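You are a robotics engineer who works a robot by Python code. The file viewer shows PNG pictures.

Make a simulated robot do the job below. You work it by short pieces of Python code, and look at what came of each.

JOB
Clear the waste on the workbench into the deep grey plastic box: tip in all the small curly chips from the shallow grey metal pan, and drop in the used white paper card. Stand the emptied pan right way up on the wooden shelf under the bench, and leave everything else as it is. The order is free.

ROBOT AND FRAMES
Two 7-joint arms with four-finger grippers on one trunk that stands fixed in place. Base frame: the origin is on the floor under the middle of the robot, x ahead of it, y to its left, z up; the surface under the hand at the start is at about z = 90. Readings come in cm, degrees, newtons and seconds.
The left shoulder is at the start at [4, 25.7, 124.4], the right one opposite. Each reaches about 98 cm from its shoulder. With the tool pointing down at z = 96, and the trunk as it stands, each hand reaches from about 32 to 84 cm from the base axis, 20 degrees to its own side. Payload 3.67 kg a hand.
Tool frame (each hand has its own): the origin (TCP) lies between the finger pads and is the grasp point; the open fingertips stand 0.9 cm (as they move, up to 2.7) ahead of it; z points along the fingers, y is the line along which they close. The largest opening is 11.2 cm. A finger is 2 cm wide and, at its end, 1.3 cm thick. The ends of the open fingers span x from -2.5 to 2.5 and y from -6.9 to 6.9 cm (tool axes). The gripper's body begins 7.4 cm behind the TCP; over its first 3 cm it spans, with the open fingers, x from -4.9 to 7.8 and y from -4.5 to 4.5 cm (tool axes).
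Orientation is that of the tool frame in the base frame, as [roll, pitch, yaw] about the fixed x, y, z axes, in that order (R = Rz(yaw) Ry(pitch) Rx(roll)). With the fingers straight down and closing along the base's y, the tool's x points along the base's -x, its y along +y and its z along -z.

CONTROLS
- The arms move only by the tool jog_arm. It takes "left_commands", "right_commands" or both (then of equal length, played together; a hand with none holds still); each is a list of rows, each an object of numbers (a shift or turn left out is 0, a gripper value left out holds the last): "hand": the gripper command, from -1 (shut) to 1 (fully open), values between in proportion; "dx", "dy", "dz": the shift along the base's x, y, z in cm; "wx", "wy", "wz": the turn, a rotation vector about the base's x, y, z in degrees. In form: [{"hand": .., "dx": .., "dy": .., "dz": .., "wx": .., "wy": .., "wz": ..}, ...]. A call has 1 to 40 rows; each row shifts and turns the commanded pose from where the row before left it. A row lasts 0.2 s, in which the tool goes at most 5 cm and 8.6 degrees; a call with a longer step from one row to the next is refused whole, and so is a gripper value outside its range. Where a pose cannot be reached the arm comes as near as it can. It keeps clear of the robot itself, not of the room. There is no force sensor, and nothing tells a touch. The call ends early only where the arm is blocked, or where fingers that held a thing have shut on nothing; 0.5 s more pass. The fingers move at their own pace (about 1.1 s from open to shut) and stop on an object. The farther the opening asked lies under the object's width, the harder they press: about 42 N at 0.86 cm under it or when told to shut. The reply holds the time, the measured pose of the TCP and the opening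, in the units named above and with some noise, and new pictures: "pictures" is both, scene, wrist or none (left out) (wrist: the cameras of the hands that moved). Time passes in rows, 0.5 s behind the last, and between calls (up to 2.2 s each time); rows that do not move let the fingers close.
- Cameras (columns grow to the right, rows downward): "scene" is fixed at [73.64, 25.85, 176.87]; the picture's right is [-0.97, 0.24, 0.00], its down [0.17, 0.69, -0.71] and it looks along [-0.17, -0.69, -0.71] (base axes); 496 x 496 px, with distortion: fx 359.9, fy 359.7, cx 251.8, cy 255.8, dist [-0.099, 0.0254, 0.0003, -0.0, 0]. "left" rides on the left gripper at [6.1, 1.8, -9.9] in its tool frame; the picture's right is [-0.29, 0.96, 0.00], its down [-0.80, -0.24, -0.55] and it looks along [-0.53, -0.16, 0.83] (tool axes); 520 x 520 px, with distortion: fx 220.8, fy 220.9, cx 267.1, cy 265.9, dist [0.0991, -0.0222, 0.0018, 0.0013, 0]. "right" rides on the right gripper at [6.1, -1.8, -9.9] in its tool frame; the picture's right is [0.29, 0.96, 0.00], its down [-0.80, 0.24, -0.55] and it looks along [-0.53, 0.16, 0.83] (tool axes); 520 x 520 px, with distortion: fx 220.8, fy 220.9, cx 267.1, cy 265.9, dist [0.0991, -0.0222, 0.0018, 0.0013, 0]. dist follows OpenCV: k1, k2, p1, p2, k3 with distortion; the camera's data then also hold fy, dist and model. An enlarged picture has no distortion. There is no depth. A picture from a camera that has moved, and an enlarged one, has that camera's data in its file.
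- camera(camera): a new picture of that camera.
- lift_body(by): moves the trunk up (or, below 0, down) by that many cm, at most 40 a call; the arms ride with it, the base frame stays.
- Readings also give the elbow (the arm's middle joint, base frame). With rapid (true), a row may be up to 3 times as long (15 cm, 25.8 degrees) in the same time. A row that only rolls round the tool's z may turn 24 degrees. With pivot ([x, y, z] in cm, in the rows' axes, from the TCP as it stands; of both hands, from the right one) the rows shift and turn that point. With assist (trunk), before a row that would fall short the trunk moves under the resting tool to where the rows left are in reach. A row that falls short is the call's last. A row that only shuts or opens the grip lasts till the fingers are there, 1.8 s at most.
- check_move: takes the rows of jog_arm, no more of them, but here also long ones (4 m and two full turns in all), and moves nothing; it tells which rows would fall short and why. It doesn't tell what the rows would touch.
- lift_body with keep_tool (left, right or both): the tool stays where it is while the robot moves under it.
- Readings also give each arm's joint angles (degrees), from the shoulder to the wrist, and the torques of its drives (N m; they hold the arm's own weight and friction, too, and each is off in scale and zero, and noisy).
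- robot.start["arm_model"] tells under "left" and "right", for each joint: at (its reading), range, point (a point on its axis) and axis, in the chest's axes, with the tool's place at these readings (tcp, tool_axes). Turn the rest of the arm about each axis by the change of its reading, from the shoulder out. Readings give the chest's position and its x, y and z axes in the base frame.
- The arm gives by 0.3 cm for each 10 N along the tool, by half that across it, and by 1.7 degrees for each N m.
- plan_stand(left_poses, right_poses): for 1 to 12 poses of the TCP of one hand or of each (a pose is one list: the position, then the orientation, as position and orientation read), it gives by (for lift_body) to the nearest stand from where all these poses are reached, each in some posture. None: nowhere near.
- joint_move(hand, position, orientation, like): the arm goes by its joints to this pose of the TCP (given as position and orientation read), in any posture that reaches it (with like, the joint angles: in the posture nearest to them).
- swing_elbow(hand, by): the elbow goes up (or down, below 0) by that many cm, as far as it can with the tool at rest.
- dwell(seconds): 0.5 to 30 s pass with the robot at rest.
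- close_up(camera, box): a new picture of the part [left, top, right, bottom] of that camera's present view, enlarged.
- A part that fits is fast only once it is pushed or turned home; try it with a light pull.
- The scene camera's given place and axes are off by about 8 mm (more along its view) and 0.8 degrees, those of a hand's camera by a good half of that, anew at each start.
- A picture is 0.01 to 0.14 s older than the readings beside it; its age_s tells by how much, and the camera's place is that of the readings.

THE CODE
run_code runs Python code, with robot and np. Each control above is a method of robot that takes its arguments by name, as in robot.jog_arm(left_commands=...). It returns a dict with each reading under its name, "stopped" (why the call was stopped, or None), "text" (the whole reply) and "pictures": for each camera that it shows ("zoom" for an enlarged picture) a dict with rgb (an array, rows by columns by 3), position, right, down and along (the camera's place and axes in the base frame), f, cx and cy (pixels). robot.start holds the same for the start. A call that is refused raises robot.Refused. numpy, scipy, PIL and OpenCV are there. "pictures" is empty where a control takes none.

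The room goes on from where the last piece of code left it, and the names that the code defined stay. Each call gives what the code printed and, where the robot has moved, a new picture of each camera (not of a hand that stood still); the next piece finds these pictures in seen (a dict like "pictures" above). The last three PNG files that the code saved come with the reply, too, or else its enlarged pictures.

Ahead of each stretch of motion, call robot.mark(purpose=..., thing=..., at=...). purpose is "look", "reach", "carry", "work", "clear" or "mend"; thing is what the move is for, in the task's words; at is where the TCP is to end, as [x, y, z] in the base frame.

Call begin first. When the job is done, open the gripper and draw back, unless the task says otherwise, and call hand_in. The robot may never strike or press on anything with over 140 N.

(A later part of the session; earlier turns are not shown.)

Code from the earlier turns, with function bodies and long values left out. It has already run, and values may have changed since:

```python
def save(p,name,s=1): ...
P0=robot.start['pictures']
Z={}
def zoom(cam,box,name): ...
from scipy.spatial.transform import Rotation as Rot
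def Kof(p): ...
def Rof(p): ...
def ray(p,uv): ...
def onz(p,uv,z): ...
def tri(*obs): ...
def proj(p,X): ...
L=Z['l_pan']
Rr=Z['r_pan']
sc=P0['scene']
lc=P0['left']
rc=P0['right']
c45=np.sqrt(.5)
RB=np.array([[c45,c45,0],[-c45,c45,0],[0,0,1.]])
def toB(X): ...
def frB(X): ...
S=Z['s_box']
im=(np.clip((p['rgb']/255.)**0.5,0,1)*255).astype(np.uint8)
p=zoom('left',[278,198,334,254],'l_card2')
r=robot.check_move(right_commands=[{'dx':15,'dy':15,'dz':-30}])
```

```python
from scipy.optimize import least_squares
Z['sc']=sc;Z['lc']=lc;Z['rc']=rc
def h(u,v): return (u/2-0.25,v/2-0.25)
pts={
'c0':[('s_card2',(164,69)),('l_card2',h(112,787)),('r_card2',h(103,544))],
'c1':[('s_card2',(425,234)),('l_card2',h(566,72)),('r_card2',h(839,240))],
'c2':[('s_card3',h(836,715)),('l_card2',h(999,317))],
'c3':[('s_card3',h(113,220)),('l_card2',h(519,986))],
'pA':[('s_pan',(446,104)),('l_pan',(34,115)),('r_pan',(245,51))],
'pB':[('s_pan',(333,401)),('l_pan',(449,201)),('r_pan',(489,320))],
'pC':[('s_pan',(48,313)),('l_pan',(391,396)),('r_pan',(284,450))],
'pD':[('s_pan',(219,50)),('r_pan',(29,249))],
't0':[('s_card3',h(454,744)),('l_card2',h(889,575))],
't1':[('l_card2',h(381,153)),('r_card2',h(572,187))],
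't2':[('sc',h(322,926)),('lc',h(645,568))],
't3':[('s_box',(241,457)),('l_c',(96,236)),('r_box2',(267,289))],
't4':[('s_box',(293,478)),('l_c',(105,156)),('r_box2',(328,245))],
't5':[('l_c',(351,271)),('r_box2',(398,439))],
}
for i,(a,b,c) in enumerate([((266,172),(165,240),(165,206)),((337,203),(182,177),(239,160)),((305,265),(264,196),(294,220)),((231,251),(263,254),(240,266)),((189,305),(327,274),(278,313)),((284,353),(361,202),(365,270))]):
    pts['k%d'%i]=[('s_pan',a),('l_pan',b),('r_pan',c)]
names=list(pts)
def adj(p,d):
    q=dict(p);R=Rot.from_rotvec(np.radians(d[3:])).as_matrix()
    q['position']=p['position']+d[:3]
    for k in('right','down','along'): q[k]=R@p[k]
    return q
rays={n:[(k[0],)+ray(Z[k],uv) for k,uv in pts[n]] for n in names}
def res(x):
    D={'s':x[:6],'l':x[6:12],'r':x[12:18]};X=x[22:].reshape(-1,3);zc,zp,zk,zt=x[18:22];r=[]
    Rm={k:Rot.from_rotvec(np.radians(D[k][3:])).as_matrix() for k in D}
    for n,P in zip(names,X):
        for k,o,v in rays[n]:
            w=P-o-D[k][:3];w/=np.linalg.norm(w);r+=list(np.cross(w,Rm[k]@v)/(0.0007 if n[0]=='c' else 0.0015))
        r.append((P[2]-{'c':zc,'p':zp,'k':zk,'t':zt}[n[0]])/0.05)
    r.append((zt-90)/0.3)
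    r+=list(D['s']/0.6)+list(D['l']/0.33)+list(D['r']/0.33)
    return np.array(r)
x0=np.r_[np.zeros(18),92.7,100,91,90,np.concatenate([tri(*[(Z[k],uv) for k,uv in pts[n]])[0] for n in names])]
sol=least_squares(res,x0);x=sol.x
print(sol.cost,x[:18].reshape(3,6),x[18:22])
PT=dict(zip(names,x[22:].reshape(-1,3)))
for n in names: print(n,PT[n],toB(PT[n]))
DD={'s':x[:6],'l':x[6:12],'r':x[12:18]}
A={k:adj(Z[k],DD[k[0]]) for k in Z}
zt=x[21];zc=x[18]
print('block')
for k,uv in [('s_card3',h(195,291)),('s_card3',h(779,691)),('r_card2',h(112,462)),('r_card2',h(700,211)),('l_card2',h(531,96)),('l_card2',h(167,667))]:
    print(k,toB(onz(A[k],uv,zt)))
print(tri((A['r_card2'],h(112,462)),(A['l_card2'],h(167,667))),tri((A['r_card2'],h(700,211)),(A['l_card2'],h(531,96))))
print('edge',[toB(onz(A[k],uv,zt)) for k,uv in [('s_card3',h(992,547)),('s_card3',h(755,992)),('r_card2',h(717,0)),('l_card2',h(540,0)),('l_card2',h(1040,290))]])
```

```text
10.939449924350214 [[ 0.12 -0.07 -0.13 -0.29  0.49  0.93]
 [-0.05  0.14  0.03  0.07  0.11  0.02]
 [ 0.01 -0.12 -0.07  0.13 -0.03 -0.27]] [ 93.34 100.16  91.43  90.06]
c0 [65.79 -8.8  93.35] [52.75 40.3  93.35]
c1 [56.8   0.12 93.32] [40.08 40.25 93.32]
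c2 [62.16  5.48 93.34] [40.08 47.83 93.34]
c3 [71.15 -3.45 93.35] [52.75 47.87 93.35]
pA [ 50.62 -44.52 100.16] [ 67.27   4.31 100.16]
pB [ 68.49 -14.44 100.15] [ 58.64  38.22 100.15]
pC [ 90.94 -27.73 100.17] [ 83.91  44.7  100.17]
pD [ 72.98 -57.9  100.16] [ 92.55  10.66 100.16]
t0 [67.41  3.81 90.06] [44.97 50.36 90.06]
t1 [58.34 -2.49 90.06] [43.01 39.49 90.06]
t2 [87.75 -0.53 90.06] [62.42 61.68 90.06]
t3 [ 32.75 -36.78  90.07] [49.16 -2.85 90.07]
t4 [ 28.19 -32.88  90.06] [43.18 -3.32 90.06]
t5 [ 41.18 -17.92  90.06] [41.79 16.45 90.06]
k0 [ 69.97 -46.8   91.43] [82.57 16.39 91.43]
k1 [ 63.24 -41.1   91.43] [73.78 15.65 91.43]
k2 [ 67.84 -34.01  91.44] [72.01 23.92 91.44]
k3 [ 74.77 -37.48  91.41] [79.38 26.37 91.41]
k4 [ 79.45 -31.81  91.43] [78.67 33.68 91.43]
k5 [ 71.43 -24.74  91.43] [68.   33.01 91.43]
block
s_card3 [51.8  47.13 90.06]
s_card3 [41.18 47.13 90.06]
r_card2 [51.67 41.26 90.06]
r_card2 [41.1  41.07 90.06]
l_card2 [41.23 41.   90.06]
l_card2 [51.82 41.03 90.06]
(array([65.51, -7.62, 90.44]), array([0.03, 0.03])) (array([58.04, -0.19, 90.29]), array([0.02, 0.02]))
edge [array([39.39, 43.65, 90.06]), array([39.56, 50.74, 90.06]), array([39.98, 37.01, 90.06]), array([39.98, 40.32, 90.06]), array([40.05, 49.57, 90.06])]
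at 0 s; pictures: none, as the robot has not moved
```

```python
AM=robot.start['arm_model']
CH0=np.array(robot.start['chest position']);CA=np.array(robot.start['chest axes']).T
def fk(side,q,dz=0,ch=None,ca=None):
    m=AM[side];R=np.eye(3);t=np.zeros(3);P=[];Ax=[]
    ch=CH0+[0,0,dz] if ch is None else ch; ca=CA if ca is None else ca
    for i in range(7):
        p=np.array(m['point'][i]);a=np.array(m['axis'][i]);a=a/np.linalg.norm(a)
        P.append(R@p+t);Ax.append(R@a)
        Ri=Rot.from_rotvec(a*np.radians(q[i]-m['at'][i])).as_matrix()
        t=R@(p-Ri@p)+t;R=R@Ri
    tcp=R@np.array(m['tcp'])+t;T=R@np.array(m['tool_axes']).T
    return ca@tcp+ch,ca@T,np.array(P)@ca.T+ch,np.array(Ax)@ca.T
for s in('left','right'):
    t,T,P,Ax=fk(s,robot.start[s+'_joint angles']);print(t,T,P)
    t,T,P,Ax=fk(s,[0,0,0,2,0,0,0]);print('zero',t,T,P,Ax)
for e in [2,10,15,20,25,30,40]:
    P=fk('left',[0,0,0,e,0,0,0])[2];print(e,np.linalg.norm(P[5]-P[1]))
def Rz(a): return Rot.from_euler('z',a,degrees=True).as_matrix()
def Rv(v,a): v=np.array(v,float);return Rot.from_rotvec(v/np.linalg.norm(v)*np.radians(a)).as_matrix()
RD=np.diag([-1.,1,-1])
def eul(R): return list(Rot.from_matrix(R).as_euler('xyz',degrees=True))
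for v in [48,50,51,52,54]:
    print(v,robot.plan_stand(left_poses=[list(frB([v,21,32]))+eul(Rz(45)@RD)])['text'])
for v in [58,59,60,61,63]:
    print(v,robot.plan_stand(left_poses=[list(frB([v,21,98]))+eul(Rz(59.3)@RD)])['text'])
```

```text
[ 41.95  -6.73 141.55] [[-1. -0.  0.]
 [-0.  1. -0.]
 [-0. -0. -1.]] [[  3.96  18.15 124.34]
 [  3.96  25.7  124.34]
 [ 12.54  27.19 130.3 ]
 [ 32.41  27.56 145.15]
 [ 37.19  17.44 152.12]
 [ 41.86  -6.69 163.71]
 [ 41.87  -6.7  158.2 ]]
zero [ 6.13 25.72 27.02] [[-1.    0.    0.03]
 [ 0.    1.    0.  ]
 [-0.03  0.   -1.  ]] [[  3.96  18.15 124.34]
 [  3.96  25.7  124.35]
 [  3.95  25.7  113.8 ]
 [  7.2   25.71  89.2 ]
 [  4.4   25.71  76.31]
 [  5.35  25.71  49.16]
 [  5.54  25.72  43.66]] [[ 0.   -1.    0.  ]
 [ 1.    0.    0.  ]
 [-0.   -0.    1.  ]
 [-0.   -1.   -0.  ]
 [-0.03 -0.    1.  ]
 [-0.   -1.   -0.  ]
 [-0.03 -0.    1.  ]]
[ 40.76 -47.7  146.41] [[-1. -0.  0.]
 [-0.  1. -0.]
 [-0. -0. -1.]] [[  3.96 -18.06 124.34]
 [  3.96 -25.61 124.35]
 [  3.57 -33.3  131.53]
 [  5.62 -50.45 149.37]
 [ 16.43 -51.24 156.87]
 [ 40.69 -47.69 168.56]
 [ 40.72 -47.69 163.06]]
zero [  6.14 -25.6   27.03] [[-1.    0.    0.04]
 [ 0.    1.    0.  ]
 [-0.04  0.   -1.  ]] [[  3.96 -18.06 124.34]
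 [  3.96 -25.61 124.35]
 [  3.96 -25.61 113.81]
 [  7.2  -25.61  89.2 ]
 [  4.41 -25.61  76.31]
 [  5.36 -25.6   49.17]
 [  5.56 -25.6   43.68]] [[ 0.   -1.    0.  ]
 [-1.    0.    0.  ]
 [-0.   -0.   -1.  ]
 [ 0.   -1.   -0.  ]
 [ 0.03  0.   -1.  ]
 [-0.   -1.   -0.  ]
 [ 0.04  0.   -1.  ]]
2 75.20368876130871
10 75.38198680005928
15 75.30766020074175
20 75.09056138590677
25 74.73110870586622
30 74.2299949466212
40 72.80692025193937
48 by: None
50 by: None
51 by: None
52 by: None
54 by: None
58 by: None
59 by: None
60 by: None
61 by: None
63 by: None
at 0 s; pictures: scene
```

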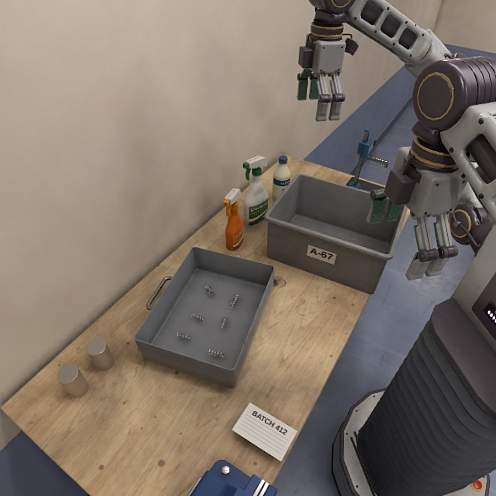

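```python
zoom('scene',[200,110,410,320],'s_far')
zoom('scene',[300,300,496,496],'s_base')
zoom('right',[360,160,520,320],'r_vise')
for k in ['s_far','s_base','r_vise']: A[k]=adj(Z[k],DD[k[0]]); save(Z[k],k+'.png',2)
```

```text
s_far (496, 496, 3) {'position': array([ 73.64,  25.85, 176.87]), 'right': array([-0.97,  0.24,  0.  ]), 'down': array([ 0.17,  0.69, -0.71]), 'along': array([-0.17, -0.69, -0.71]), 'f': 823.3, 'cx': 120.8, 'cy': 345.7, 'age_s': 0.109}
s_base (496, 496, 3) {'position': array([ 73.64,  25.85, 176.87]), 'right': array([-0.97,  0.24,  0.  ]), 'down': array([ 0.17,  0.69, -0.71]), 'along': array([-0.17, -0.69, -0.71]), 'f': 826.7, 'cx': -111.1, 'cy': -101.7, 'age_s': 0.109}
r_vise (520, 520, 3) {'position': array([ 35.3 , -49.91, 156.07]), 'right': array([-0.29,  0.96,  0.  ]), 'down': array([0.8 , 0.24, 0.55]), 'along': array([ 0.53,  0.16, -0.83]), 'f': 739.2, 'cx': -279.7, 'cy': 343.3, 'age_s': 0.097}
at 0 s; pictures: s_far.png, s_base.png, r_vise.png
```

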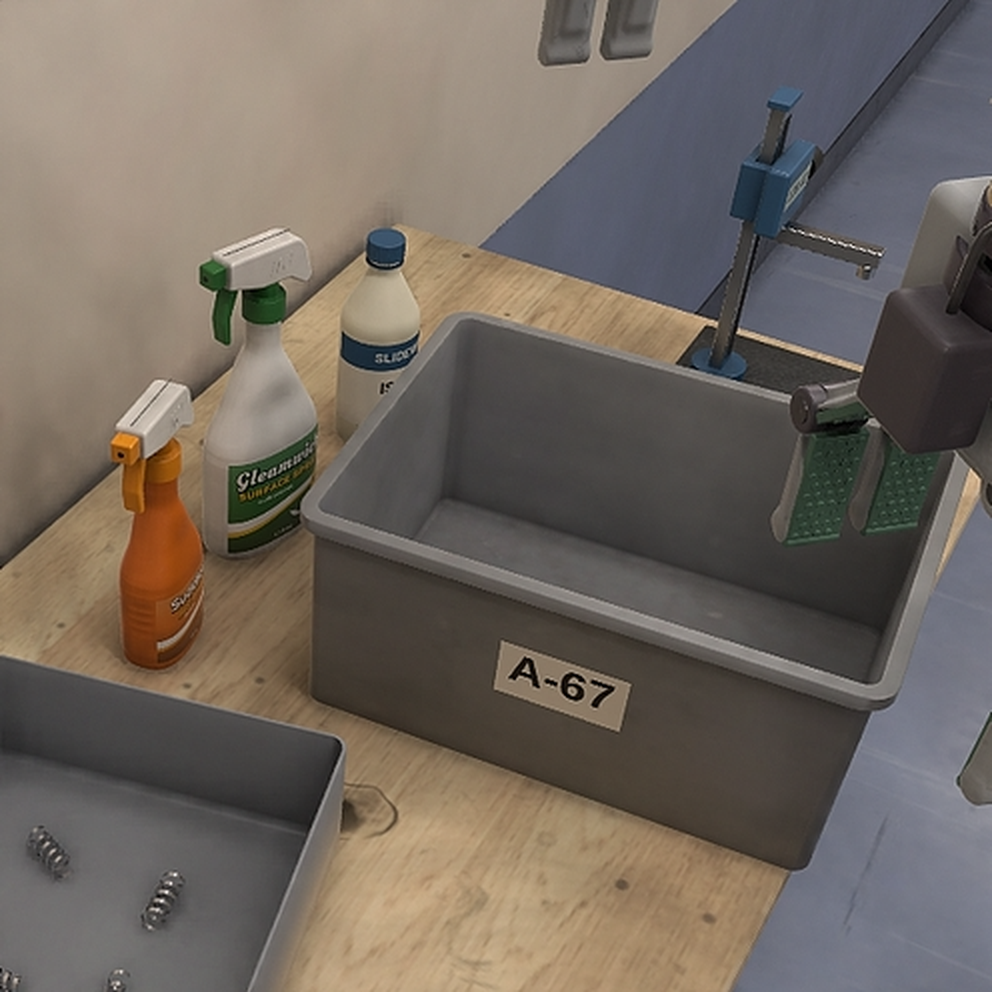

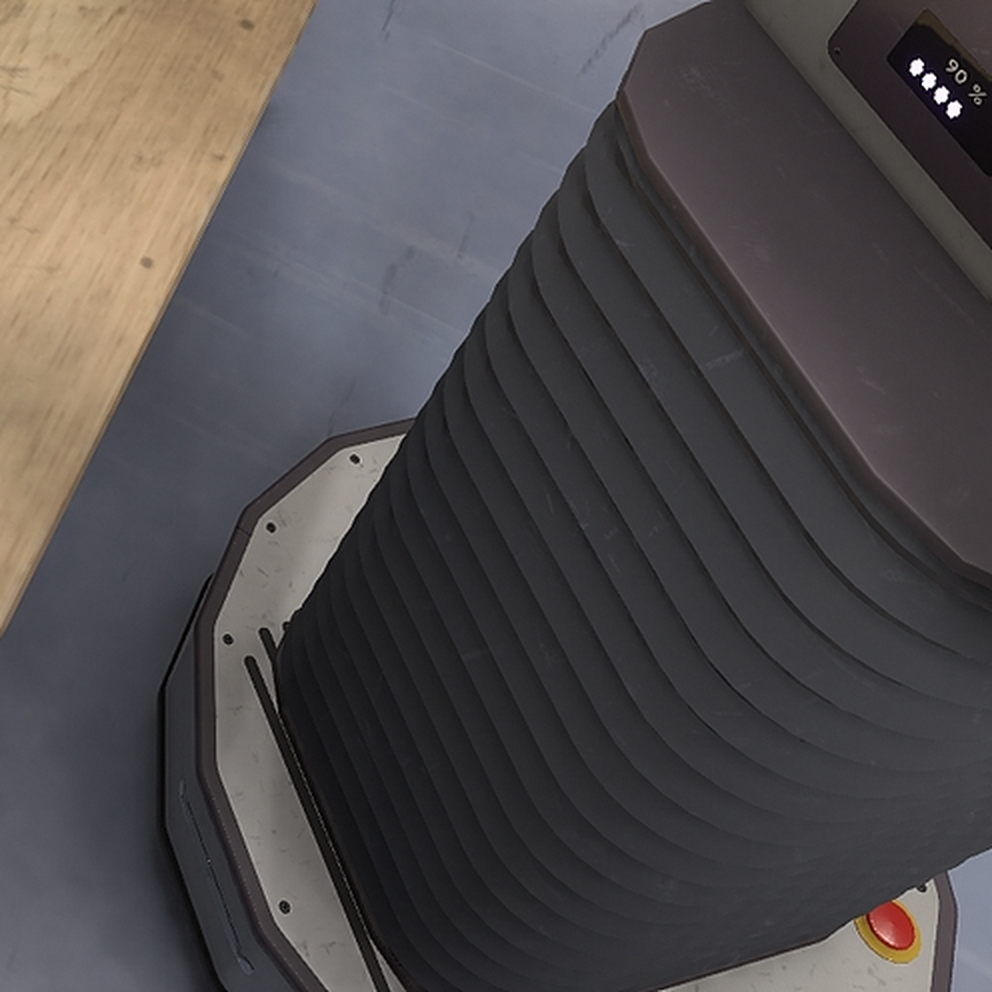

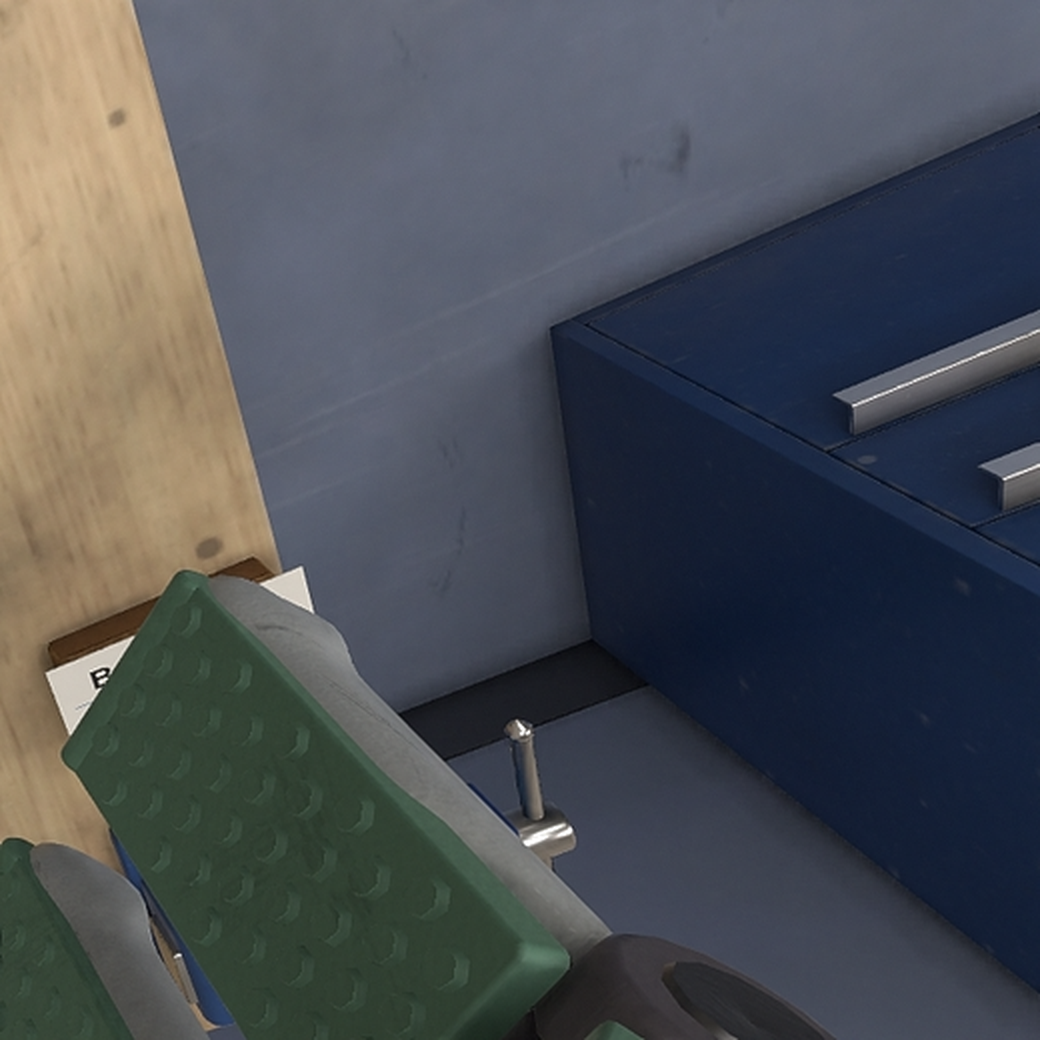

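```python
def onaxis(p,uv,xy):
    o,v=ray(p,uv);t=np.dot(np.array(xy[:2])-o[:2],v[:2])/np.dot(v[:2],v[:2]);return o+v*t
def T_(*a):
    X,e=tri(*[(A[k],uv) for k,uv in a]);return X,toB(X),e
print('green spray',T_(('s_far',h(212,272)),('r_box1',(104,455))),T_(('s_far',h(290,232)),('r_box1',(10,293))))
print('orange',T_(('s_far',h(122,447)),('rc',h(349,470))))
g=onz(A['s_far'],h(718,365),95);print('gauge',toB(g),toB(onaxis(A['s_far'],h(785,95),g)),toB(onz(A['s_far'],h(883,255),113)))
print('bench right corner',toB(onz(A['s_far'],h(400,225),90)))
print('box rim',T_(('s_far',h(302,505)),('r_box1',(432,466)),('l_box',(92,492))))
print('box rim inner',T_(('s_far',h(320,503)),('r_box1',(432,451))),T_(('s_far',h(878,682)),('r_box2',(447,68)),('l_a',(88,192))))
zb=108
for uv in [h(320,503),h(878,682),h(466,322),h(790,408)]: print(toB(onz(A['s_far'],uv,zb)))
for z in [92,95,98,101]: print('vise handle',toB(onz(A['r_vise'],h(518,730),z)),toB(onz(A['r_vise'],h(572,830),z)))
print('vise',T_(('s_card',(151,380)),('l_card',(412,400))),toB(onz(A['s_card'],(263,400),104)),toB(onz(A['s_card'],(356,466),104)),toB(onz(A['l_card'],(500,218),91)))
print('cabinet',toB(onz(A['r_vise'],h(552,327),0)),toB(onz(A['lc'],h(890,183),0)))
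print('base screws',T_(('s_base',h(228,639)),('lc',h(472,177))),T_(('s_base',h(285,906)),('lc',h(563,165))),T_(('s_base',h(271,527)),('lc',h(422,143))),T_(('s_base',h(355,459)),('lc',h(381,80))))
print('base vent',T_(('s_base',h(250,660)),('lc',h(480,166))),T_(('s_base',h(265,632)),('lc',h(469,156))))
print('handle',T_(('s_pan',(143,138)),('r_pan',(108,331))),T_(('s_pan',(86,218)),('r_pan',(186,388))))
for k,uv in [('s_base',h(620,95)),('s_base',h(400,440)),('s_base',h(280,670))]:
    o,v=ray(A[k],uv);print(k,[ (o+v*(y-o[1])/v[1]) for y in (-10,-15)])
```

```text
green spray (array([ 52.47, -76.03, 116.35]), array([ 90.87, -16.66, 116.35]), array([0.03, 0.03])) (array([ 45.3, -80.5, 115.9]), array([ 88.95, -24.89, 115.9 ]), array([0.43, 0.43]))
orange (array([ 61.37, -63.06, 111.78]), array([ 87.99,  -1.2 , 111.78]), array([0.03, 0.03]))
gauge [ 64.35 -58.52  95.  ] [ 64.3  -58.53 119.9 ] [ 52.45 -51.35 113.  ]
bench right corner [104.16 -73.49  90.  ]
box rim (array([ 49.99, -57.99, 108.51]), array([ 76.35,  -5.66, 108.51]), array([0.36, 0.18, 0.22]))
box rim inner (array([ 48.82, -58.08, 108.72]), array([ 75.59,  -6.55, 108.72]), array([0.13, 0.13])) (array([ 20.5 , -34.78, 108.13]), array([ 39.09, -10.1 , 108.13]), array([0.17, 0.09, 0.16]))
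[ 76.18  -7.38 108.  ]
[ 39.1  -10.52 108.  ]
[ 78.11 -33.09 108.  ]
[ 53.09 -35.51 108.  ]
vise handle [31.48 57.03 92.  ] [29.66 65.82 92.  ]
vise handle [32.83 53.87 95.  ] [31.09 62.25 95.  ]
vise handle [34.18 50.71 98.  ] [32.53 58.67 98.  ]
vise handle [ 35.54  47.55 101.  ] [ 33.97  55.1  101.  ]
vise (array([73.98,  4.2 , 92.26]), array([49.34, 55.28, 92.26]), array([0.05, 0.05])) [ 42.42  55.27 104.  ] [ 37.54  55.22 104.  ] [39.93 53.63 91.  ]
cabinet [-19.83  97.8    0.  ] [-20.38  98.76   0.  ]
base screws (array([ 23.7 , -15.25,  25.2 ]), array([27.54,  5.97, 25.2 ]), array([0.17, 0.17])) (array([27.54,  4.04, 25.69]), array([16.62, 22.33, 25.69]), array([0.16, 0.16])) (array([ 15.93, -23.31,  25.08]), array([27.75, -5.22, 25.08]), array([0.16, 0.16])) (array([  6.01, -26.97,  26.12]), array([ 23.32, -14.83,  26.12]), array([0.08, 0.08]))
base vent (array([ 22.7 , -13.01,  25.85]), array([25.25,  6.85, 25.85]), array([0.06, 0.06])) (array([ 20.71, -14.63,  26.49]), array([24.99,  4.29, 26.49]), array([0.04, 0.04]))
handle (array([ 82.17, -49.24,  97.45]), array([92.92, 23.29, 97.45]), array([0.16, 0.16])) (array([ 87.94, -39.81,  97.24]), array([90.34, 34.03, 97.24]), array([0.13, 0.13]))
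s_base [array([ 24.53, -10.  , 112.46]), array([ 17.65, -15.  , 103.47])]
s_base [array([ 25.05, -10.  ,  75.89]), array([ 18.24, -15.  ,  61.79])]
s_base [array([ 22.88, -10.  ,  32.58]), array([ 15.77, -15.  ,  12.44])]
at 0 s; pictures: none, as the robot has not moved
```

```python
def rx(a): a=np.radians(a);c,s=np.cos(a),np.sin(a);return np.array([[1,0,0],[0,c,-s],[0,s,c]])
def ry(a): a=np.radians(a);c,s=np.cos(a),np.sin(a);return np.array([[c,0,s],[0,1,0],[-s,0,c]])
def rz(a): a=np.radians(a);c,s=np.cos(a),np.sin(a);return np.array([[c,-s,0],[s,c,0],[0,0,1]])
SH={'right':np.array([3.96,-25.65,124.35]),'left':np.array([3.96,25.7,124.35])}
SG={'right':-1,'left':1}
UE=np.array([3.24,0,-35.15]);EW=np.array([-3.24,0,-39.95]);LT=22.15
def FK(q,dz=0,s='right'):
    g=SG[s];S=SH[s]+[0,0,dz];R1=ry(-q[0]);R2=R1@rx(g*q[1]);Rs=R2@rz(g*q[2]);E=S+Rs@UE;Re=Rs@ry(-q[3]);W=E+Re@EW
    R5=Re@rz(g*q[4]);R6=R5@ry(-q[5]);Rt=R6@rz(g*q[6])@RD
    ax=np.array([[0,-1,0],g*R1[:,0],g*R2[:,2],-Rs[:,1],g*Re[:,2],-R5[:,1],g*R6[:,2]])
    return W+Rt[:,2]*LT,Rt,S,E,W,ax
print(FK(robot.start['right_joint angles'])[:5]);print(FK(robot.start['left_joint angles'],s='left')[:5])
LO=np.array(AM['right']['range'])[:,0];HI=np.array(AM['right']['range'])[:,1]
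_e=np.linspace(10,170,1601);_d=np.array([np.linalg.norm(UE+ry(-e)@EW) for e in _e])
def wrap(a): return (np.asarray(a)+180)%360-180
def IK(p,R,sw,sb=0,wb=0,dz=0,s='right'):
    """sw: 0 elbow down, 90 outward, 180 up"""
    g=SG[s];S=SH[s]+[0,0,dz];w=p-R[:,2]*LT-S;d=np.linalg.norm(w)
    if d>_d[0]: return None
    q4=np.interp(-d,-_d,_e);w0=UE+ry(-q4)@EW;n0=w0/np.linalg.norm(w0);e0=UE-n0*(UE@n0);e0/=np.linalg.norm(e0)
    n=w/d;dn=np.array([0,0,-1.])+n*n[2];dn/=np.linalg.norm(dn);out=g*np.cross(n,dn)
    e=dn*np.cos(np.radians(sw))+out*np.sin(np.radians(sw))
    Rs=np.c_[n,e,np.cross(n,e)]@np.c_[n0,e0,np.cross(n0,e0)].T
    b=np.degrees(np.arcsin(np.clip(-Rs[1,2],-1,1)));a=np.degrees(np.arctan2(Rs[0,2],Rs[2,2]));c=np.degrees(np.arctan2(Rs[1,0],Rs[1,1]))
    q1,q2,q3=-a,g*b,g*c
    if sb: q1,q2,q3=q1+180,180-q2,q3+180
    M=(Rs@ry(-q4)).T@R@RD
    b=np.degrees(np.arccos(np.clip(M[2,2],-1,1)));a=np.degrees(np.arctan2(M[1,2],M[0,2]));c=np.degrees(np.arctan2(M[2,1],-M[2,0]))
    if wb: a,b,c=a+180,-b,c+180
    return np.array([wrap(q1-52)+52,q2,wrap(q3),q4,wrap(g*a),-b,wrap(g*c)])
def margin(q): return min((q-LO).min(),(HI-q).min())
def swivel(q,s='right'):
    p,R,S,E,W,_=FK(q,s=s);n=(W-S)/np.linalg.norm(W-S);dn=np.array([0,0,-1.])+n*n[2];dn/=np.linalg.norm(dn);out=SG[s]*np.cross(n,dn)
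    return np.degrees(np.arctan2((E-S)@out,(E-S)@dn))
q0=np.array(robot.start['right_joint angles']);print(swivel(q0),IK(*FK(q0)[:2],swivel(q0),1,0))
print(robot.check_move(right_commands=[{'dx':23,'dy':46,'dz':-50}])['text'])
print(robot.check_move(right_commands=[{'dx':-70,'dy':-10},{'dz':-90}])['text'])
print(robot.check_move(left_commands=[{'dx':0,'dy':40,'dz':-10},{'dz':-60,'wy':-40}])['text'])
```

```text
(array([ 40.77, -47.74, 146.42]), array([[-1., -0.,  0.],
       [-0.,  1., -0.],
       [-0., -0., -1.]]), array([  3.96, -25.65, 124.35]), array([  5.62, -50.49, 149.38]), array([ 40.69, -47.73, 168.57]))
(array([ 41.95,  -6.73, 141.56]), array([[-1., -0.,  0.],
       [-0.,  1., -0.],
       [-0., -0., -1.]]), array([  3.96,  25.7 , 124.35]), array([ 32.42,  27.56, 145.16]), array([ 41.86,  -6.69, 163.71]))
109.42463683261472 [   3.1  133.1   21.9   80.5  133.3 -115.3    8.3]
right hand would fall short: row 1 (row 1: joint 1, 2 at its end (1 is at the shoulder); short by 16.4 cm and 0.0 degrees; another posture of the arm reaches the last pose; with assist the robot looks for a place from which the rows are in reach)
right hand would fall short: row 1, 2 (row 1: joint 2, 6 at its end (1 is at the shoulder); short by 51.8 cm and 0.0 degrees; another posture of the arm reaches the last pose; with assist the robot looks for a place from which the rows are in reach)
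left hand would fall short: row 2 (row 2: joint 5 at its end (1 is at the shoulder); short by 9.7 cm and 6.0 degrees; another posture of the arm reaches the last pose; with assist the robot looks for a place from which the rows are in reach)
at 0 s; pictures: scene
```

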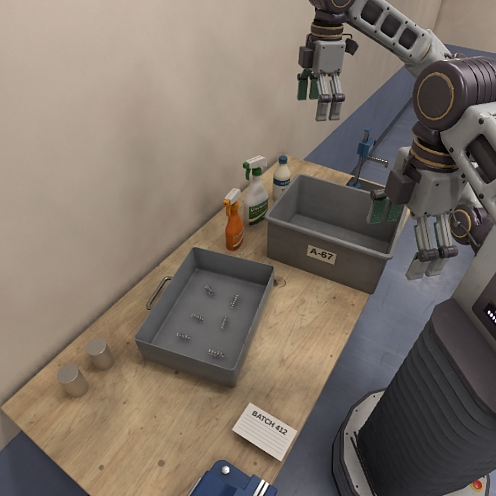

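```python
def sdbox(P,lo,hi):
    lo=np.array(lo,float);hi=np.array(hi,float);d=np.abs(P-(lo+hi)/2)-(hi-lo)/2
    return np.linalg.norm(np.maximum(d,0),axis=-1)+np.minimum(d.max(-1),0)
BOXC=np.array([58.5,-21.6,0]);BOXY=5.3
OBS={'top':([40,-74,85.5],[105,74,90]),'apron':([46,-70,76],[100,70,86]),'leg':([46.5,-71,0],[53,-65,86]),'shelf':([47,-66,18],[99,66,24]),
 'gauge':([50,-64,90],[69,-49,120]),'green':([83,-27,90],[93,-15,117]),'orange':([82,-9,90],[90,1,113]),'white':([81,-47,90],[92,-36,113]),'wall':([105,-300,0],[120,300,300]),'vise':([29,53,88],[62,68,105])}
def dists(P,dz,own=True):
    B=P@RB;D={k:sdbox(B,*v) for k,v in OBS.items()}
    D['box']=sdbox((B-BOXC)@rz(BOXY),[-20.2,-14.8,90],[20.2,14.8,108.6])
    if own:
        D['trunk']=sdbox(P,[-14.5,-11.5,0],[14.5,11.5,101+dz])-6
        D['chest']=sdbox(P,[-9,-11,0],[9,11,140+dz])-6
        d=np.c_[np.linalg.norm(P[:,:2],axis=1)-31,P[:,2]-26.5];D['base']=np.linalg.norm(np.maximum(d,0),axis=1)+np.minimum(d.max(1),0)
    return D
HP=np.array([[0,0,0,2.5],[0,0,-4,3.5],[0,0,-10,5.5],[6,0,-11,4],[0,0,-15,5.5]])
def armpts(q,dz=0,s='right'):
    p,R,S,E,W,_=FK(q,dz,s);t=np.linspace(0,1,7)[:,None]
    P=np.r_[S+(E-S)*t[3:],E+(W-E)*t[1:],p+HP[:,:3]@R.T];r=np.r_[6,6,6,7,[5.5]*5,6.5,HP[:,3]]
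    return P,r,p,R
_a=np.linspace(0,26.1,7);_b=np.linspace(-17.6,17.6,9)
PANP=np.array([[a,b,c] for a in _a for b in _b for c in(0,-10.1) if c<0 or a in(0,26.1) or abs(b)>17]+[[29.5,b,-3] for b in(-6,0,6)])
def worst(D,r=0,skip=()):
    k=min((k for k in D if k not in skip),key=lambda k:(D[k]-r).min());return round(float((D[k]-r).min()),1),k
def grasp(xs,sl,depth=1.8,b=0):
    """tool pose in the pan frame (a across, b along left, c up); xs=+1: tool x towards +b; sl: wrist leans to +b"""
    return np.array([0,b,-depth]),rx(-sl)@rz(-90*xs)@RD
def tool_of(pan,G): return pan[0]+pan[1]@G[0],pan[1]@G[1]
def pan_of(p,R,G): Rp=R@G[1].T;return p-Rp@G[0],Rp
PAN0=((PT['pA']+PT['pB'])/2,rz(-45+14.3))
LIP=np.array([13.05,-17.6,0])
def pan_lip(v,u,z,yaw,tilt,pitch=0):
    R=rz(-45+yaw)@ry(pitch)@rx(tilt);return frB([v,u,z])-R@LIP,R
from scipy.interpolate import PchipInterpolator
def dp(poses,sb,wb,dzs,sws=np.arange(-20,181,8),s='right'):
    M=np.full((len(poses),len(sws)),-99.);Q=np.zeros(M.shape+(7,))
    for i,(p,R) in enumerate(poses):
        for j,sw in enumerate(sws):
            q=IK(p,R,sw,sb,wb,dzs[i],s)
            if q is None: continue
            Q[i,j]=q;m=margin(q)
            if m>0:
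                P,r,_,_=armpts(q,dzs[i],s);m=min(m,4*worst(dists(P,dzs[i]),r)[0])
            M[i,j]=m
    V=M[0].copy();bk=[]
    for i in range(1,len(poses)):
        st=np.abs(Q[i][:,None]-Q[i-1][None]).max(-1);C=np.where(st<35,V[None]-st*1e-3+M[i-1][None]*2e-3,-99);b=C.argmax(1);bk.append(b);V=np.minimum(C.max(1),M[i])
    j=V.argmax();js=[j]
    for b in bk[::-1]: j=b[j];js.append(j)
    js=js[::-1];return V.max(),sws[js],Q[np.arange(len(poses)),js],M
l0=toB(PAN0[0]+PAN0[1]@LIP);print(l0)
def pourpath(yaw,n=22,zl=114):
    K=np.array([[*l0,14.3,0],[73,8,118,14,0],[64,-3,122,yaw+4,12],[58.5,-15,121,yaw,40],[58.5,-17,116,yaw,80],[58.5,-17,zl,yaw,112],[58.5,-17,zl+2,yaw,145]])
    return [pan_lip(*k) for k in PchipInterpolator(np.arange(len(K)),K)(np.linspace(0,len(K)-1,n))]
import time;t0=time.time()
for dz in [0,10]:
  for sl in [0,25]:
    for xs in [1,-1]:
        G=grasp(xs,sl);ps=[tool_of(k,G) for k in pourpath(5)]
        print(dz,sl,xs,[round(dp(ps,sb,wb,[dz]*len(ps))[0],1) for sb in(0,1) for wb in(0,1)])
print(time.time()-t0)
```

```text
[ 79.95   7.44 100.16]
0 0 1 [np.float64(-99.0), np.float64(-12.5), np.float64(-28.9), np.float64(-14.7)]
0 0 -1 [np.float64(-12.5), np.float64(-99.0), np.float64(-28.9), np.float64(-14.7)]
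0 25 1 [np.float64(-98.9), np.float64(-10.5), np.float64(-15.9), np.float64(-13.8)]
0 25 -1 [np.float64(-10.5), np.float64(-98.9), np.float64(-15.9), np.float64(-13.8)]
10 0 1 [np.float64(-99.0), np.float64(-5.9), np.float64(-33.1), np.float64(-13.4)]
10 0 -1 [np.float64(-4.2), np.float64(-99.0), np.float64(-33.1), np.float64(-13.4)]
10 25 1 [np.float64(-99.0), np.float64(-11.6), np.float64(-21.2), np.float64(-14.7)]
10 25 -1 [np.float64(-11.6), np.float64(-99.0), np.float64(-21.2), np.float64(-14.7)]
3.8592236042022705
at 0 s; pictures: none, as the robot has not moved
```

```python
def show(ps,sb,wb,dzs,s='right'):
    v,sw,Q,M=dp(ps,sb,wb,dzs,s=s);sws=np.arange(-20,181,8);print(v)
    for i,q in enumerate(Q):
        p,R,S,E,W,_=FK(q,dzs[i],s);ok=sws[M[i]>3];P,r,_,_=armpts(q,dzs[i],s)
        print(i,sw[i],(ok.min(),ok.max()) if len(ok) else None,q.round(),'E',toB(E).round(),'W',toB(W).round(),round(M[i].max()),worst(dists(P,dzs[i]),r))
np.set_printoptions(legacy='1.25')
G=grasp(-1,0);ps=[tool_of(k,G) for k in pourpath(5)]
show(ps,0,0,[10]*len(ps))
```

```text
-4.15291368654317
0 100 (60, 124) [  87.   52. -105.   91.   88.  -73.  -20.] E [ 56. -16. 132.] W [ 63.  21. 121.] 24 (5.9, 'top')
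1 100 (60, 124) [  95.   53. -106.   96.   92.  -78.  -17.] E [ 56. -17. 136.] W [ 61.  22. 127.] 37 (12.6, 'top')
2 100 (60, 124) [ 102.   54. -107.  100.   96.  -82.  -14.] E [ 56. -18. 138.] W [ 59.  22. 133.] 33 (16.6, 'chest')
3 100 (68, 124) [ 107.   54. -107.  103.   99.  -85.  -12.] E [ 56. -18. 140.] W [ 57.  22. 137.] 30 (16.6, 'chest')
4 100 (68, 124) [ 110.   54. -107.  106.  101.  -86.   -9.] E [ 55. -19. 141.] W [ 55.  21. 139.] 29 (16.6, 'chest')
5 84 (68, 124) [ 88.  60. -78. 113.  94. -97.  -3.] E [ 56. -21. 134.] W [ 53.  18. 142.] 30 (17.5, 'chest')
6 76 (68, 116) [  73.   64.  -57.  122.   93. -102.    0.] E [ 55. -25. 131.] W [ 51.  13. 144.] 22 (15.3, 'box')
7 68 (68, 100) [  53.   66.  -31.  130.   93. -105.    3.] E [ 53. -28. 127.] W [ 49.   8. 146.] 14 (11.4, 'box')
8 60 (60, 84) [  31.   65.   -3.  137.   95. -108.    3.] E [ 51. -30. 123.] W [ 48.   2. 147.] 7 (7.5, 'box')
9 52 None [   8.   62.   27.  143.  101. -108.    1.] E [ 47. -34. 120.] W [ 46.  -6. 148.] 1 (3.9, 'box')
10 52 None [-20.  60.  62. 147. 111. -99.  -6.] E [ 41. -41. 120.] W [ 45. -13. 148.] -3 (4.2, 'box')
11 44 None [-26.  51.  73. 147. 117. -98. -13.] E [ 36. -41. 116.] W [ 46. -19. 147.] -3 (1.9, 'box')
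12 36 None [-27.  39.  80. 145. 123. -97. -21.] E [ 31. -40. 112.] W [ 46. -25. 145.] -1 (2.8, 'box')
13 36 None [-33.  29.  85. 143. 131. -93. -33.] E [ 24. -40. 110.] W [ 47. -31. 141.] 1 (8.1, 'box')
14 36 (12, 60) [-35.  21.  86. 139. 138. -92. -41.] E [ 19. -39. 108.] W [ 47. -35. 137.] 5 (8.8, 'box')
15 36 (12, 60) [-35.  16.  85. 135. 144. -92. -47.] E [ 17. -37. 107.] W [ 47. -38. 133.] 9 (8.3, 'box')
16 36 (12, 52) [-35.  11.  84. 131. 150. -92. -52.] E [ 15. -36. 106.] W [ 47. -41. 129.] 13 (5.8, 'gauge')
17 36 (12, 44) [-34.   8.  82. 127. 155. -93. -55.] E [ 13. -34. 106.] W [ 48. -43. 125.] 7 (1.7, 'gauge')
18 44 None [-41.   7.  78. 123. 165. -92. -64.] E [ 11. -36. 108.] W [ 48. -44. 121.] -1 (-1.1, 'gauge')
19 36 None [-33.   4.  78. 119. 166. -94. -60.] E [ 12. -32. 105.] W [ 48. -45. 117.] -2 (-1.8, 'gauge')
20 28 None [-25.   0.  80. 116. 168. -95. -56.] E [ 13. -28. 102.] W [ 48. -45. 113.] -1 (-1.8, 'box')
21 12 None [-10.  -4.  86. 114. 165. -96. -45.] E [ 17. -20. 100.] W [ 48. -44. 109.] -1 (-3.5, 'box')
at 0 s; pictures: none, as the robot has not moved
```

```python
import os;print(os.cpu_count())
def brot(a,k):
    a=np.radians(a);c,s=np.cos(a),np.sin(a);R=np.zeros(a.shape+(3,3));i,j=(k+1)%3,(k+2)%3
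    R[...,k,k]=1;R[...,i,i]=c;R[...,j,j]=c;R[...,i,j]=-s;R[...,j,i]=s;return R
def BFK(Q,dz=0,s='right'):
    g=SG[s];S=np.tile(SH[s],(len(Q),1));S[:,2]+=dz
    Rs=brot(-Q[:,0],1)@brot(g*Q[:,1],0)@brot(g*Q[:,2],2);E=S+Rs@UE;Re=Rs@brot(-Q[:,3],1);W=E+Re@EW
    Rt=Re@brot(g*Q[:,4],2)@brot(-Q[:,5],1)@brot(g*Q[:,6],2)@RD
    return W+Rt[:,:,2]*LT,Rt,S,E,W
AR=np.r_[6,6,6,7,[5.5]*5,6.5,HP[:,3]];_t=np.linspace(0,1,7)[None,:,None]
def barm(p,R,S,E,W):
    return np.concatenate([S[:,None]+(E-S)[:,None]*_t[:,3:],E[:,None]+(W-E)[:,None]*_t[:,1:],p[:,None]+np.einsum('nij,kj->nki',R,HP[:,:3])],1)
def bd(P,dz,skip=()):
    dzz=np.broadcast_to(np.reshape(dz,(-1,1)),P.shape[:2]).ravel();X=P.reshape(-1,3);D=dists(X,0,False)
    Y=X.copy();Y[:,2]-=dzz
    D['trunk']=sdbox(Y,[-14.5,-11.5,-50],[14.5,11.5,101])-6;D['chest']=sdbox(Y,[-9,-11,-50],[9,11,140])-6
    d=np.c_[np.linalg.norm(X[:,:2],axis=1)-31,X[:,2]-26.5];D['base']=np.linalg.norm(np.maximum(d,0),axis=1)+np.minimum(d.max(1),0)
    return np.min([v for k,v in D.items() if k not in skip],0).reshape(P.shape[:2])
PANS=np.array([[a,b,c] for a in(0,13,26.1) for b in(-17.6,-8.8,0,8.8,17.6) for c in(0,-10.1) if c<0 or a!=13 or abs(b)>17]+[[29.5,b,-3] for b in(-6,6)])
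hg=lambda x:np.maximum(x,0)
def common(Q,dz,G,ca=5,cp=3,jm=15,skip=()):
    p,R,S,E,W=BFK(Q,dz);AP=barm(p,R,S,E,W);Rp=R@G[1].T;o=p-Rp@G[0];PP=o[:,None]+np.einsum('nij,kj->nki',Rp,PANS)
    loc=np.einsum('nji,nkj->nki',Rp,np.concatenate([S[:,None],AP[:,:9]],1)-o[:,None])
    r=[hg(jm-(Q-LO))*.7,hg(jm-(HI-Q))*.7,hg(ca-(bd(AP,dz)-AR))*1.5,hg(cp-bd(PP,dz,skip))*2,hg(11-sdbox(loc,[0,-17.6,-10],[29.5,17.6,0]))]
    return r,o,Rp,p,R,E,W
def solve(Q,f,fix0=True,fixN=False,ws=0.05,wa=0.1,it=40):
    N,m=Q.shape;I=np.eye(N);D1=np.kron(np.diff(I,axis=0),np.eye(m))*ws;D2=np.kron(np.diff(I,2,axis=0),np.eye(m))*wa;Hs=D1.T@D1+D2.T@D2
    fr=np.ones((N,m),bool);fr[0]=not fix0;fr[-1]=not fixN;fr=fr.ravel();lam=.1
    cost=lambda Q:(f(Q,np.arange(N))**2).sum()+Q.ravel()@Hs@Q.ravel();c=cost(Q)
    for k in range(it):
        QQ=(Q[:,None]+np.r_[np.zeros((1,m)),np.eye(m)*.02][None]).reshape(-1,m);r=f(QQ,np.repeat(np.arange(N),m+1)).reshape(N,m+1,-1);J=(r[:,1:]-r[:,:1])/.02
        H=Hs.copy();g=Hs@Q.ravel()+np.einsum('nik,nk->ni',J,r[:,0]).ravel()
        for i in range(N): H[i*m:i*m+m,i*m:i*m+m]+=J[i]@J[i].T
        for tr in range(8):
            d=np.zeros(N*m);d[fr]=-np.linalg.solve(H[fr][:,fr]+lam*np.eye(fr.sum()),g[fr]);c2=cost(Q+d.reshape(N,m))
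            if c2<c: break
            lam*=4
        else: break
        Q=Q+d.reshape(N,m);lam/=3;dc=c-c2;c=c2
        if dc<2e-4*c: break
    return Q,c
TIL=np.array([0,0,0,5,20,40,60,80,95,110,125,140.])
MODES={'-b':((0,-1),[(1,-17.6),(25,-17.6)]),'+b':((0,1),[(1,17.6),(25,17.6)]),'+a':((1,0),[(26,-13),(26,13)]),
 'D':((.6,-.8),[(26,-17.6),(20,-17.6),(26,-12)]),'C':((.6,.8),[(26,17.6),(20,17.6),(26,12)]),'A':((-.5,-.866),[(0,-17.6),(7,-17.6),(0,-13)]),'B':((-.5,.866),[(0,17.6),(7,17.6),(0,13)])}
def mkpour(G,mode,dz):
    d,ex=MODES[mode];ex=np.c_[np.array(ex),np.zeros(len(ex))]
    def f(Q,ix):
        r,o,Rp,p,R,E,W=common(Q,dz,G);t=TIL[ix];tr=np.radians(t);on=(ix>0)[:,None]
        gt=np.c_[np.sin(tr)*d[0],np.sin(tr)*d[1],-np.cos(tr)];r.append((-Rp[:,2,:]-gt)*60)
        X=o[:,None]+np.einsum('nij,kj->nki',Rp,ex);X2=X+Rp[:,None,:,2]*8
        w=np.where(t>=90,2,np.where(t>=75,.7,np.where(t>=40,.15,0)))[:,None]
        for Y in(X,X2):
            B=(Y@RB-BOXC)@rz(BOXY);r+=[hg(np.abs(B[...,0])-12.5)*w,hg(np.abs(B[...,1])-6.5)*w]
        r.append(hg(X[:,:1,2]-112)*(t>=90)[:,None]*.3)
        r.append(((o-PAN0[0])*[1,1,1]-[0,0,5])*(ix==1)[:,None]*.5)
        return np.concatenate(r,1)*on
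    return f
rng=np.random.default_rng(0);RES=[];t0=time.time()
def initQ(G,mode,dz,yaw,wb,q0):
    d,ex=MODES[mode];ex=np.r_[np.mean(ex,0),0];Q=[q0];e0=PAN0[0]+PAN0[1]@ex
    for i in range(1,len(TIL)):
        a=np.clip((i-1)/6,0,1);R=rz(-45+14.3+(yaw-14.3)*a)@Rv([-d[1],d[0],0],TIL[i]);e=e0*(1-a)+frB([58.5,-21.6,0])*a;e[2]=[0,105,120][i] if i<3 else 120
        p,Rt=tool_of((e-R@ex,R),G);c=[IK(p,Rt,sw,0,wb,dz) for sw in range(0,140,15)];c=[Q[-1]+wrap(q-Q[-1]) for q in c if q is not None]
        Q.append(min(c,key=lambda q:np.linalg.norm(q-Q[-1])-2*min(margin(q),10)) if c else Q[-1])
    return np.array(Q)
for mode,yaws in [('-b',[5]),('+b',[5]),('+a',[-85,95]),('D',[-70,-20,40]),('C',[-70,0,60]),('A',[-50,0,50]),('B',[-90,-40,10])]:
    for dz in [0,12]:
        G=grasp(-1,0);q0=IK(*tool_of(PAN0,G),100,0,0,dz)
        for yaw in yaws:
            Q,c=solve(initQ(G,mode,dz,yaw,0,q0),mkpour(G,mode,dz));RES.append((c,mode,dz,yaw,Q));print(mode,dz,yaw,round(c),round(min(margin(q) for q in Q)),Q[-1].round())
print(time.time()-t0)
```

```text
2
-b 0 5 315 12 [147. 135. -65. 130. 150. -31. -16.]
-b 12 5 4725 -24 [159. 134. -74. 118. 157. -49. -18.]
+b 0 5 8385 -30 [ 141.  -14. -176.  146.  132. -123.    0.]
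+b 12 5 6607 -31 [ 118.  -10. -178.  136.  137. -117.   14.]
+a 0 -85 330 10 [-24.  32. 104. 121. 154. -48.  53.]
+a 0 95 9784 -36 [ 155.  -11. -177.  142.   97. -128. -111.]
+a 12 -85 177 12 [-13.  18.  97. 119. 152. -66.  46.]
+a 12 95 6783 -16 [ -53.    4.   -0.  143. -143.  -87. -171.]
D 0 -70 197 12 [  1.   7. 117. 131. 152. -78.  14.]
D 0 -20 123 13 [  3.   7. 118. 131. 151. -80.  16.]
D 0 40 145 14 [  78.   15.   74.   78.  137. -101.   87.]
D 12 -70 59 14 [  7.   1. 117. 129. 150. -89.  11.]
D 12 -20 61 14 [ -5.   1. 102. 129. 150. -75.  -6.]
D 12 40 161 13 [  33.   50.   76.   66.  149. -102.   30.]
C 0 -70 92 13 [  57.   66.   35.   32.  149. -102.  105.]
C 0 0 7799 -17 [ 121.  143. -111.  109.  181.  -93.   53.]
C 0 60 633 2 [ -45.    1.   98.  129.    6.   47. -126.]
C 12 -70 355 12 [  47.   57.   42.   40.  150. -103.  105.]
C 12 0 4741 -12 [ 101.   33. -159.  130.  160. -124.   32.]
C 12 60 1018 -5 [ -39.   38.   12.  145. -109. -101. -160.]
A 0 -50 473 -2 [-51.  -0.  87. 130.  16.  82.  84.]
A 0 0 785 8 [  79.   31.   66.  131.   89. -101.  -13.]
A 0 50 309 8 [-25.  30. 101. 136. 152. -37. -61.]
A 12 -50 245 3 [ -26.    6.    4.  141. -127.  -68.   47.]
A 12 0 493 11 [152. 136. -87. 130. 150. -25. -67.]
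A 12 50 119 11 [-16.   1.  81. 133. 152. -62. -90.]
B 0 -90 248 12 [138. 135. -84. 120. 149.  -8. 144.]
B 0 -40 10298 -26 [ 115.   45. -159.  133.  171. -141.  102.]
B 0 10 7832 -27 [ 156.   92. -115.  132.  -44.  -99. -129.]
B 12 -90 2904 -15 [  90.   54. -143.  113.  165. -130.   98.]
B 12 -40 8069 -30 [  90.   53. -143.  113.  165. -131.   98.]
B 12 10 7186 -30 [  95.   50. -149.  121.  162. -141.  101.]
5.6132683753967285
at 0 s; pictures: none, as the robot has not moved
```

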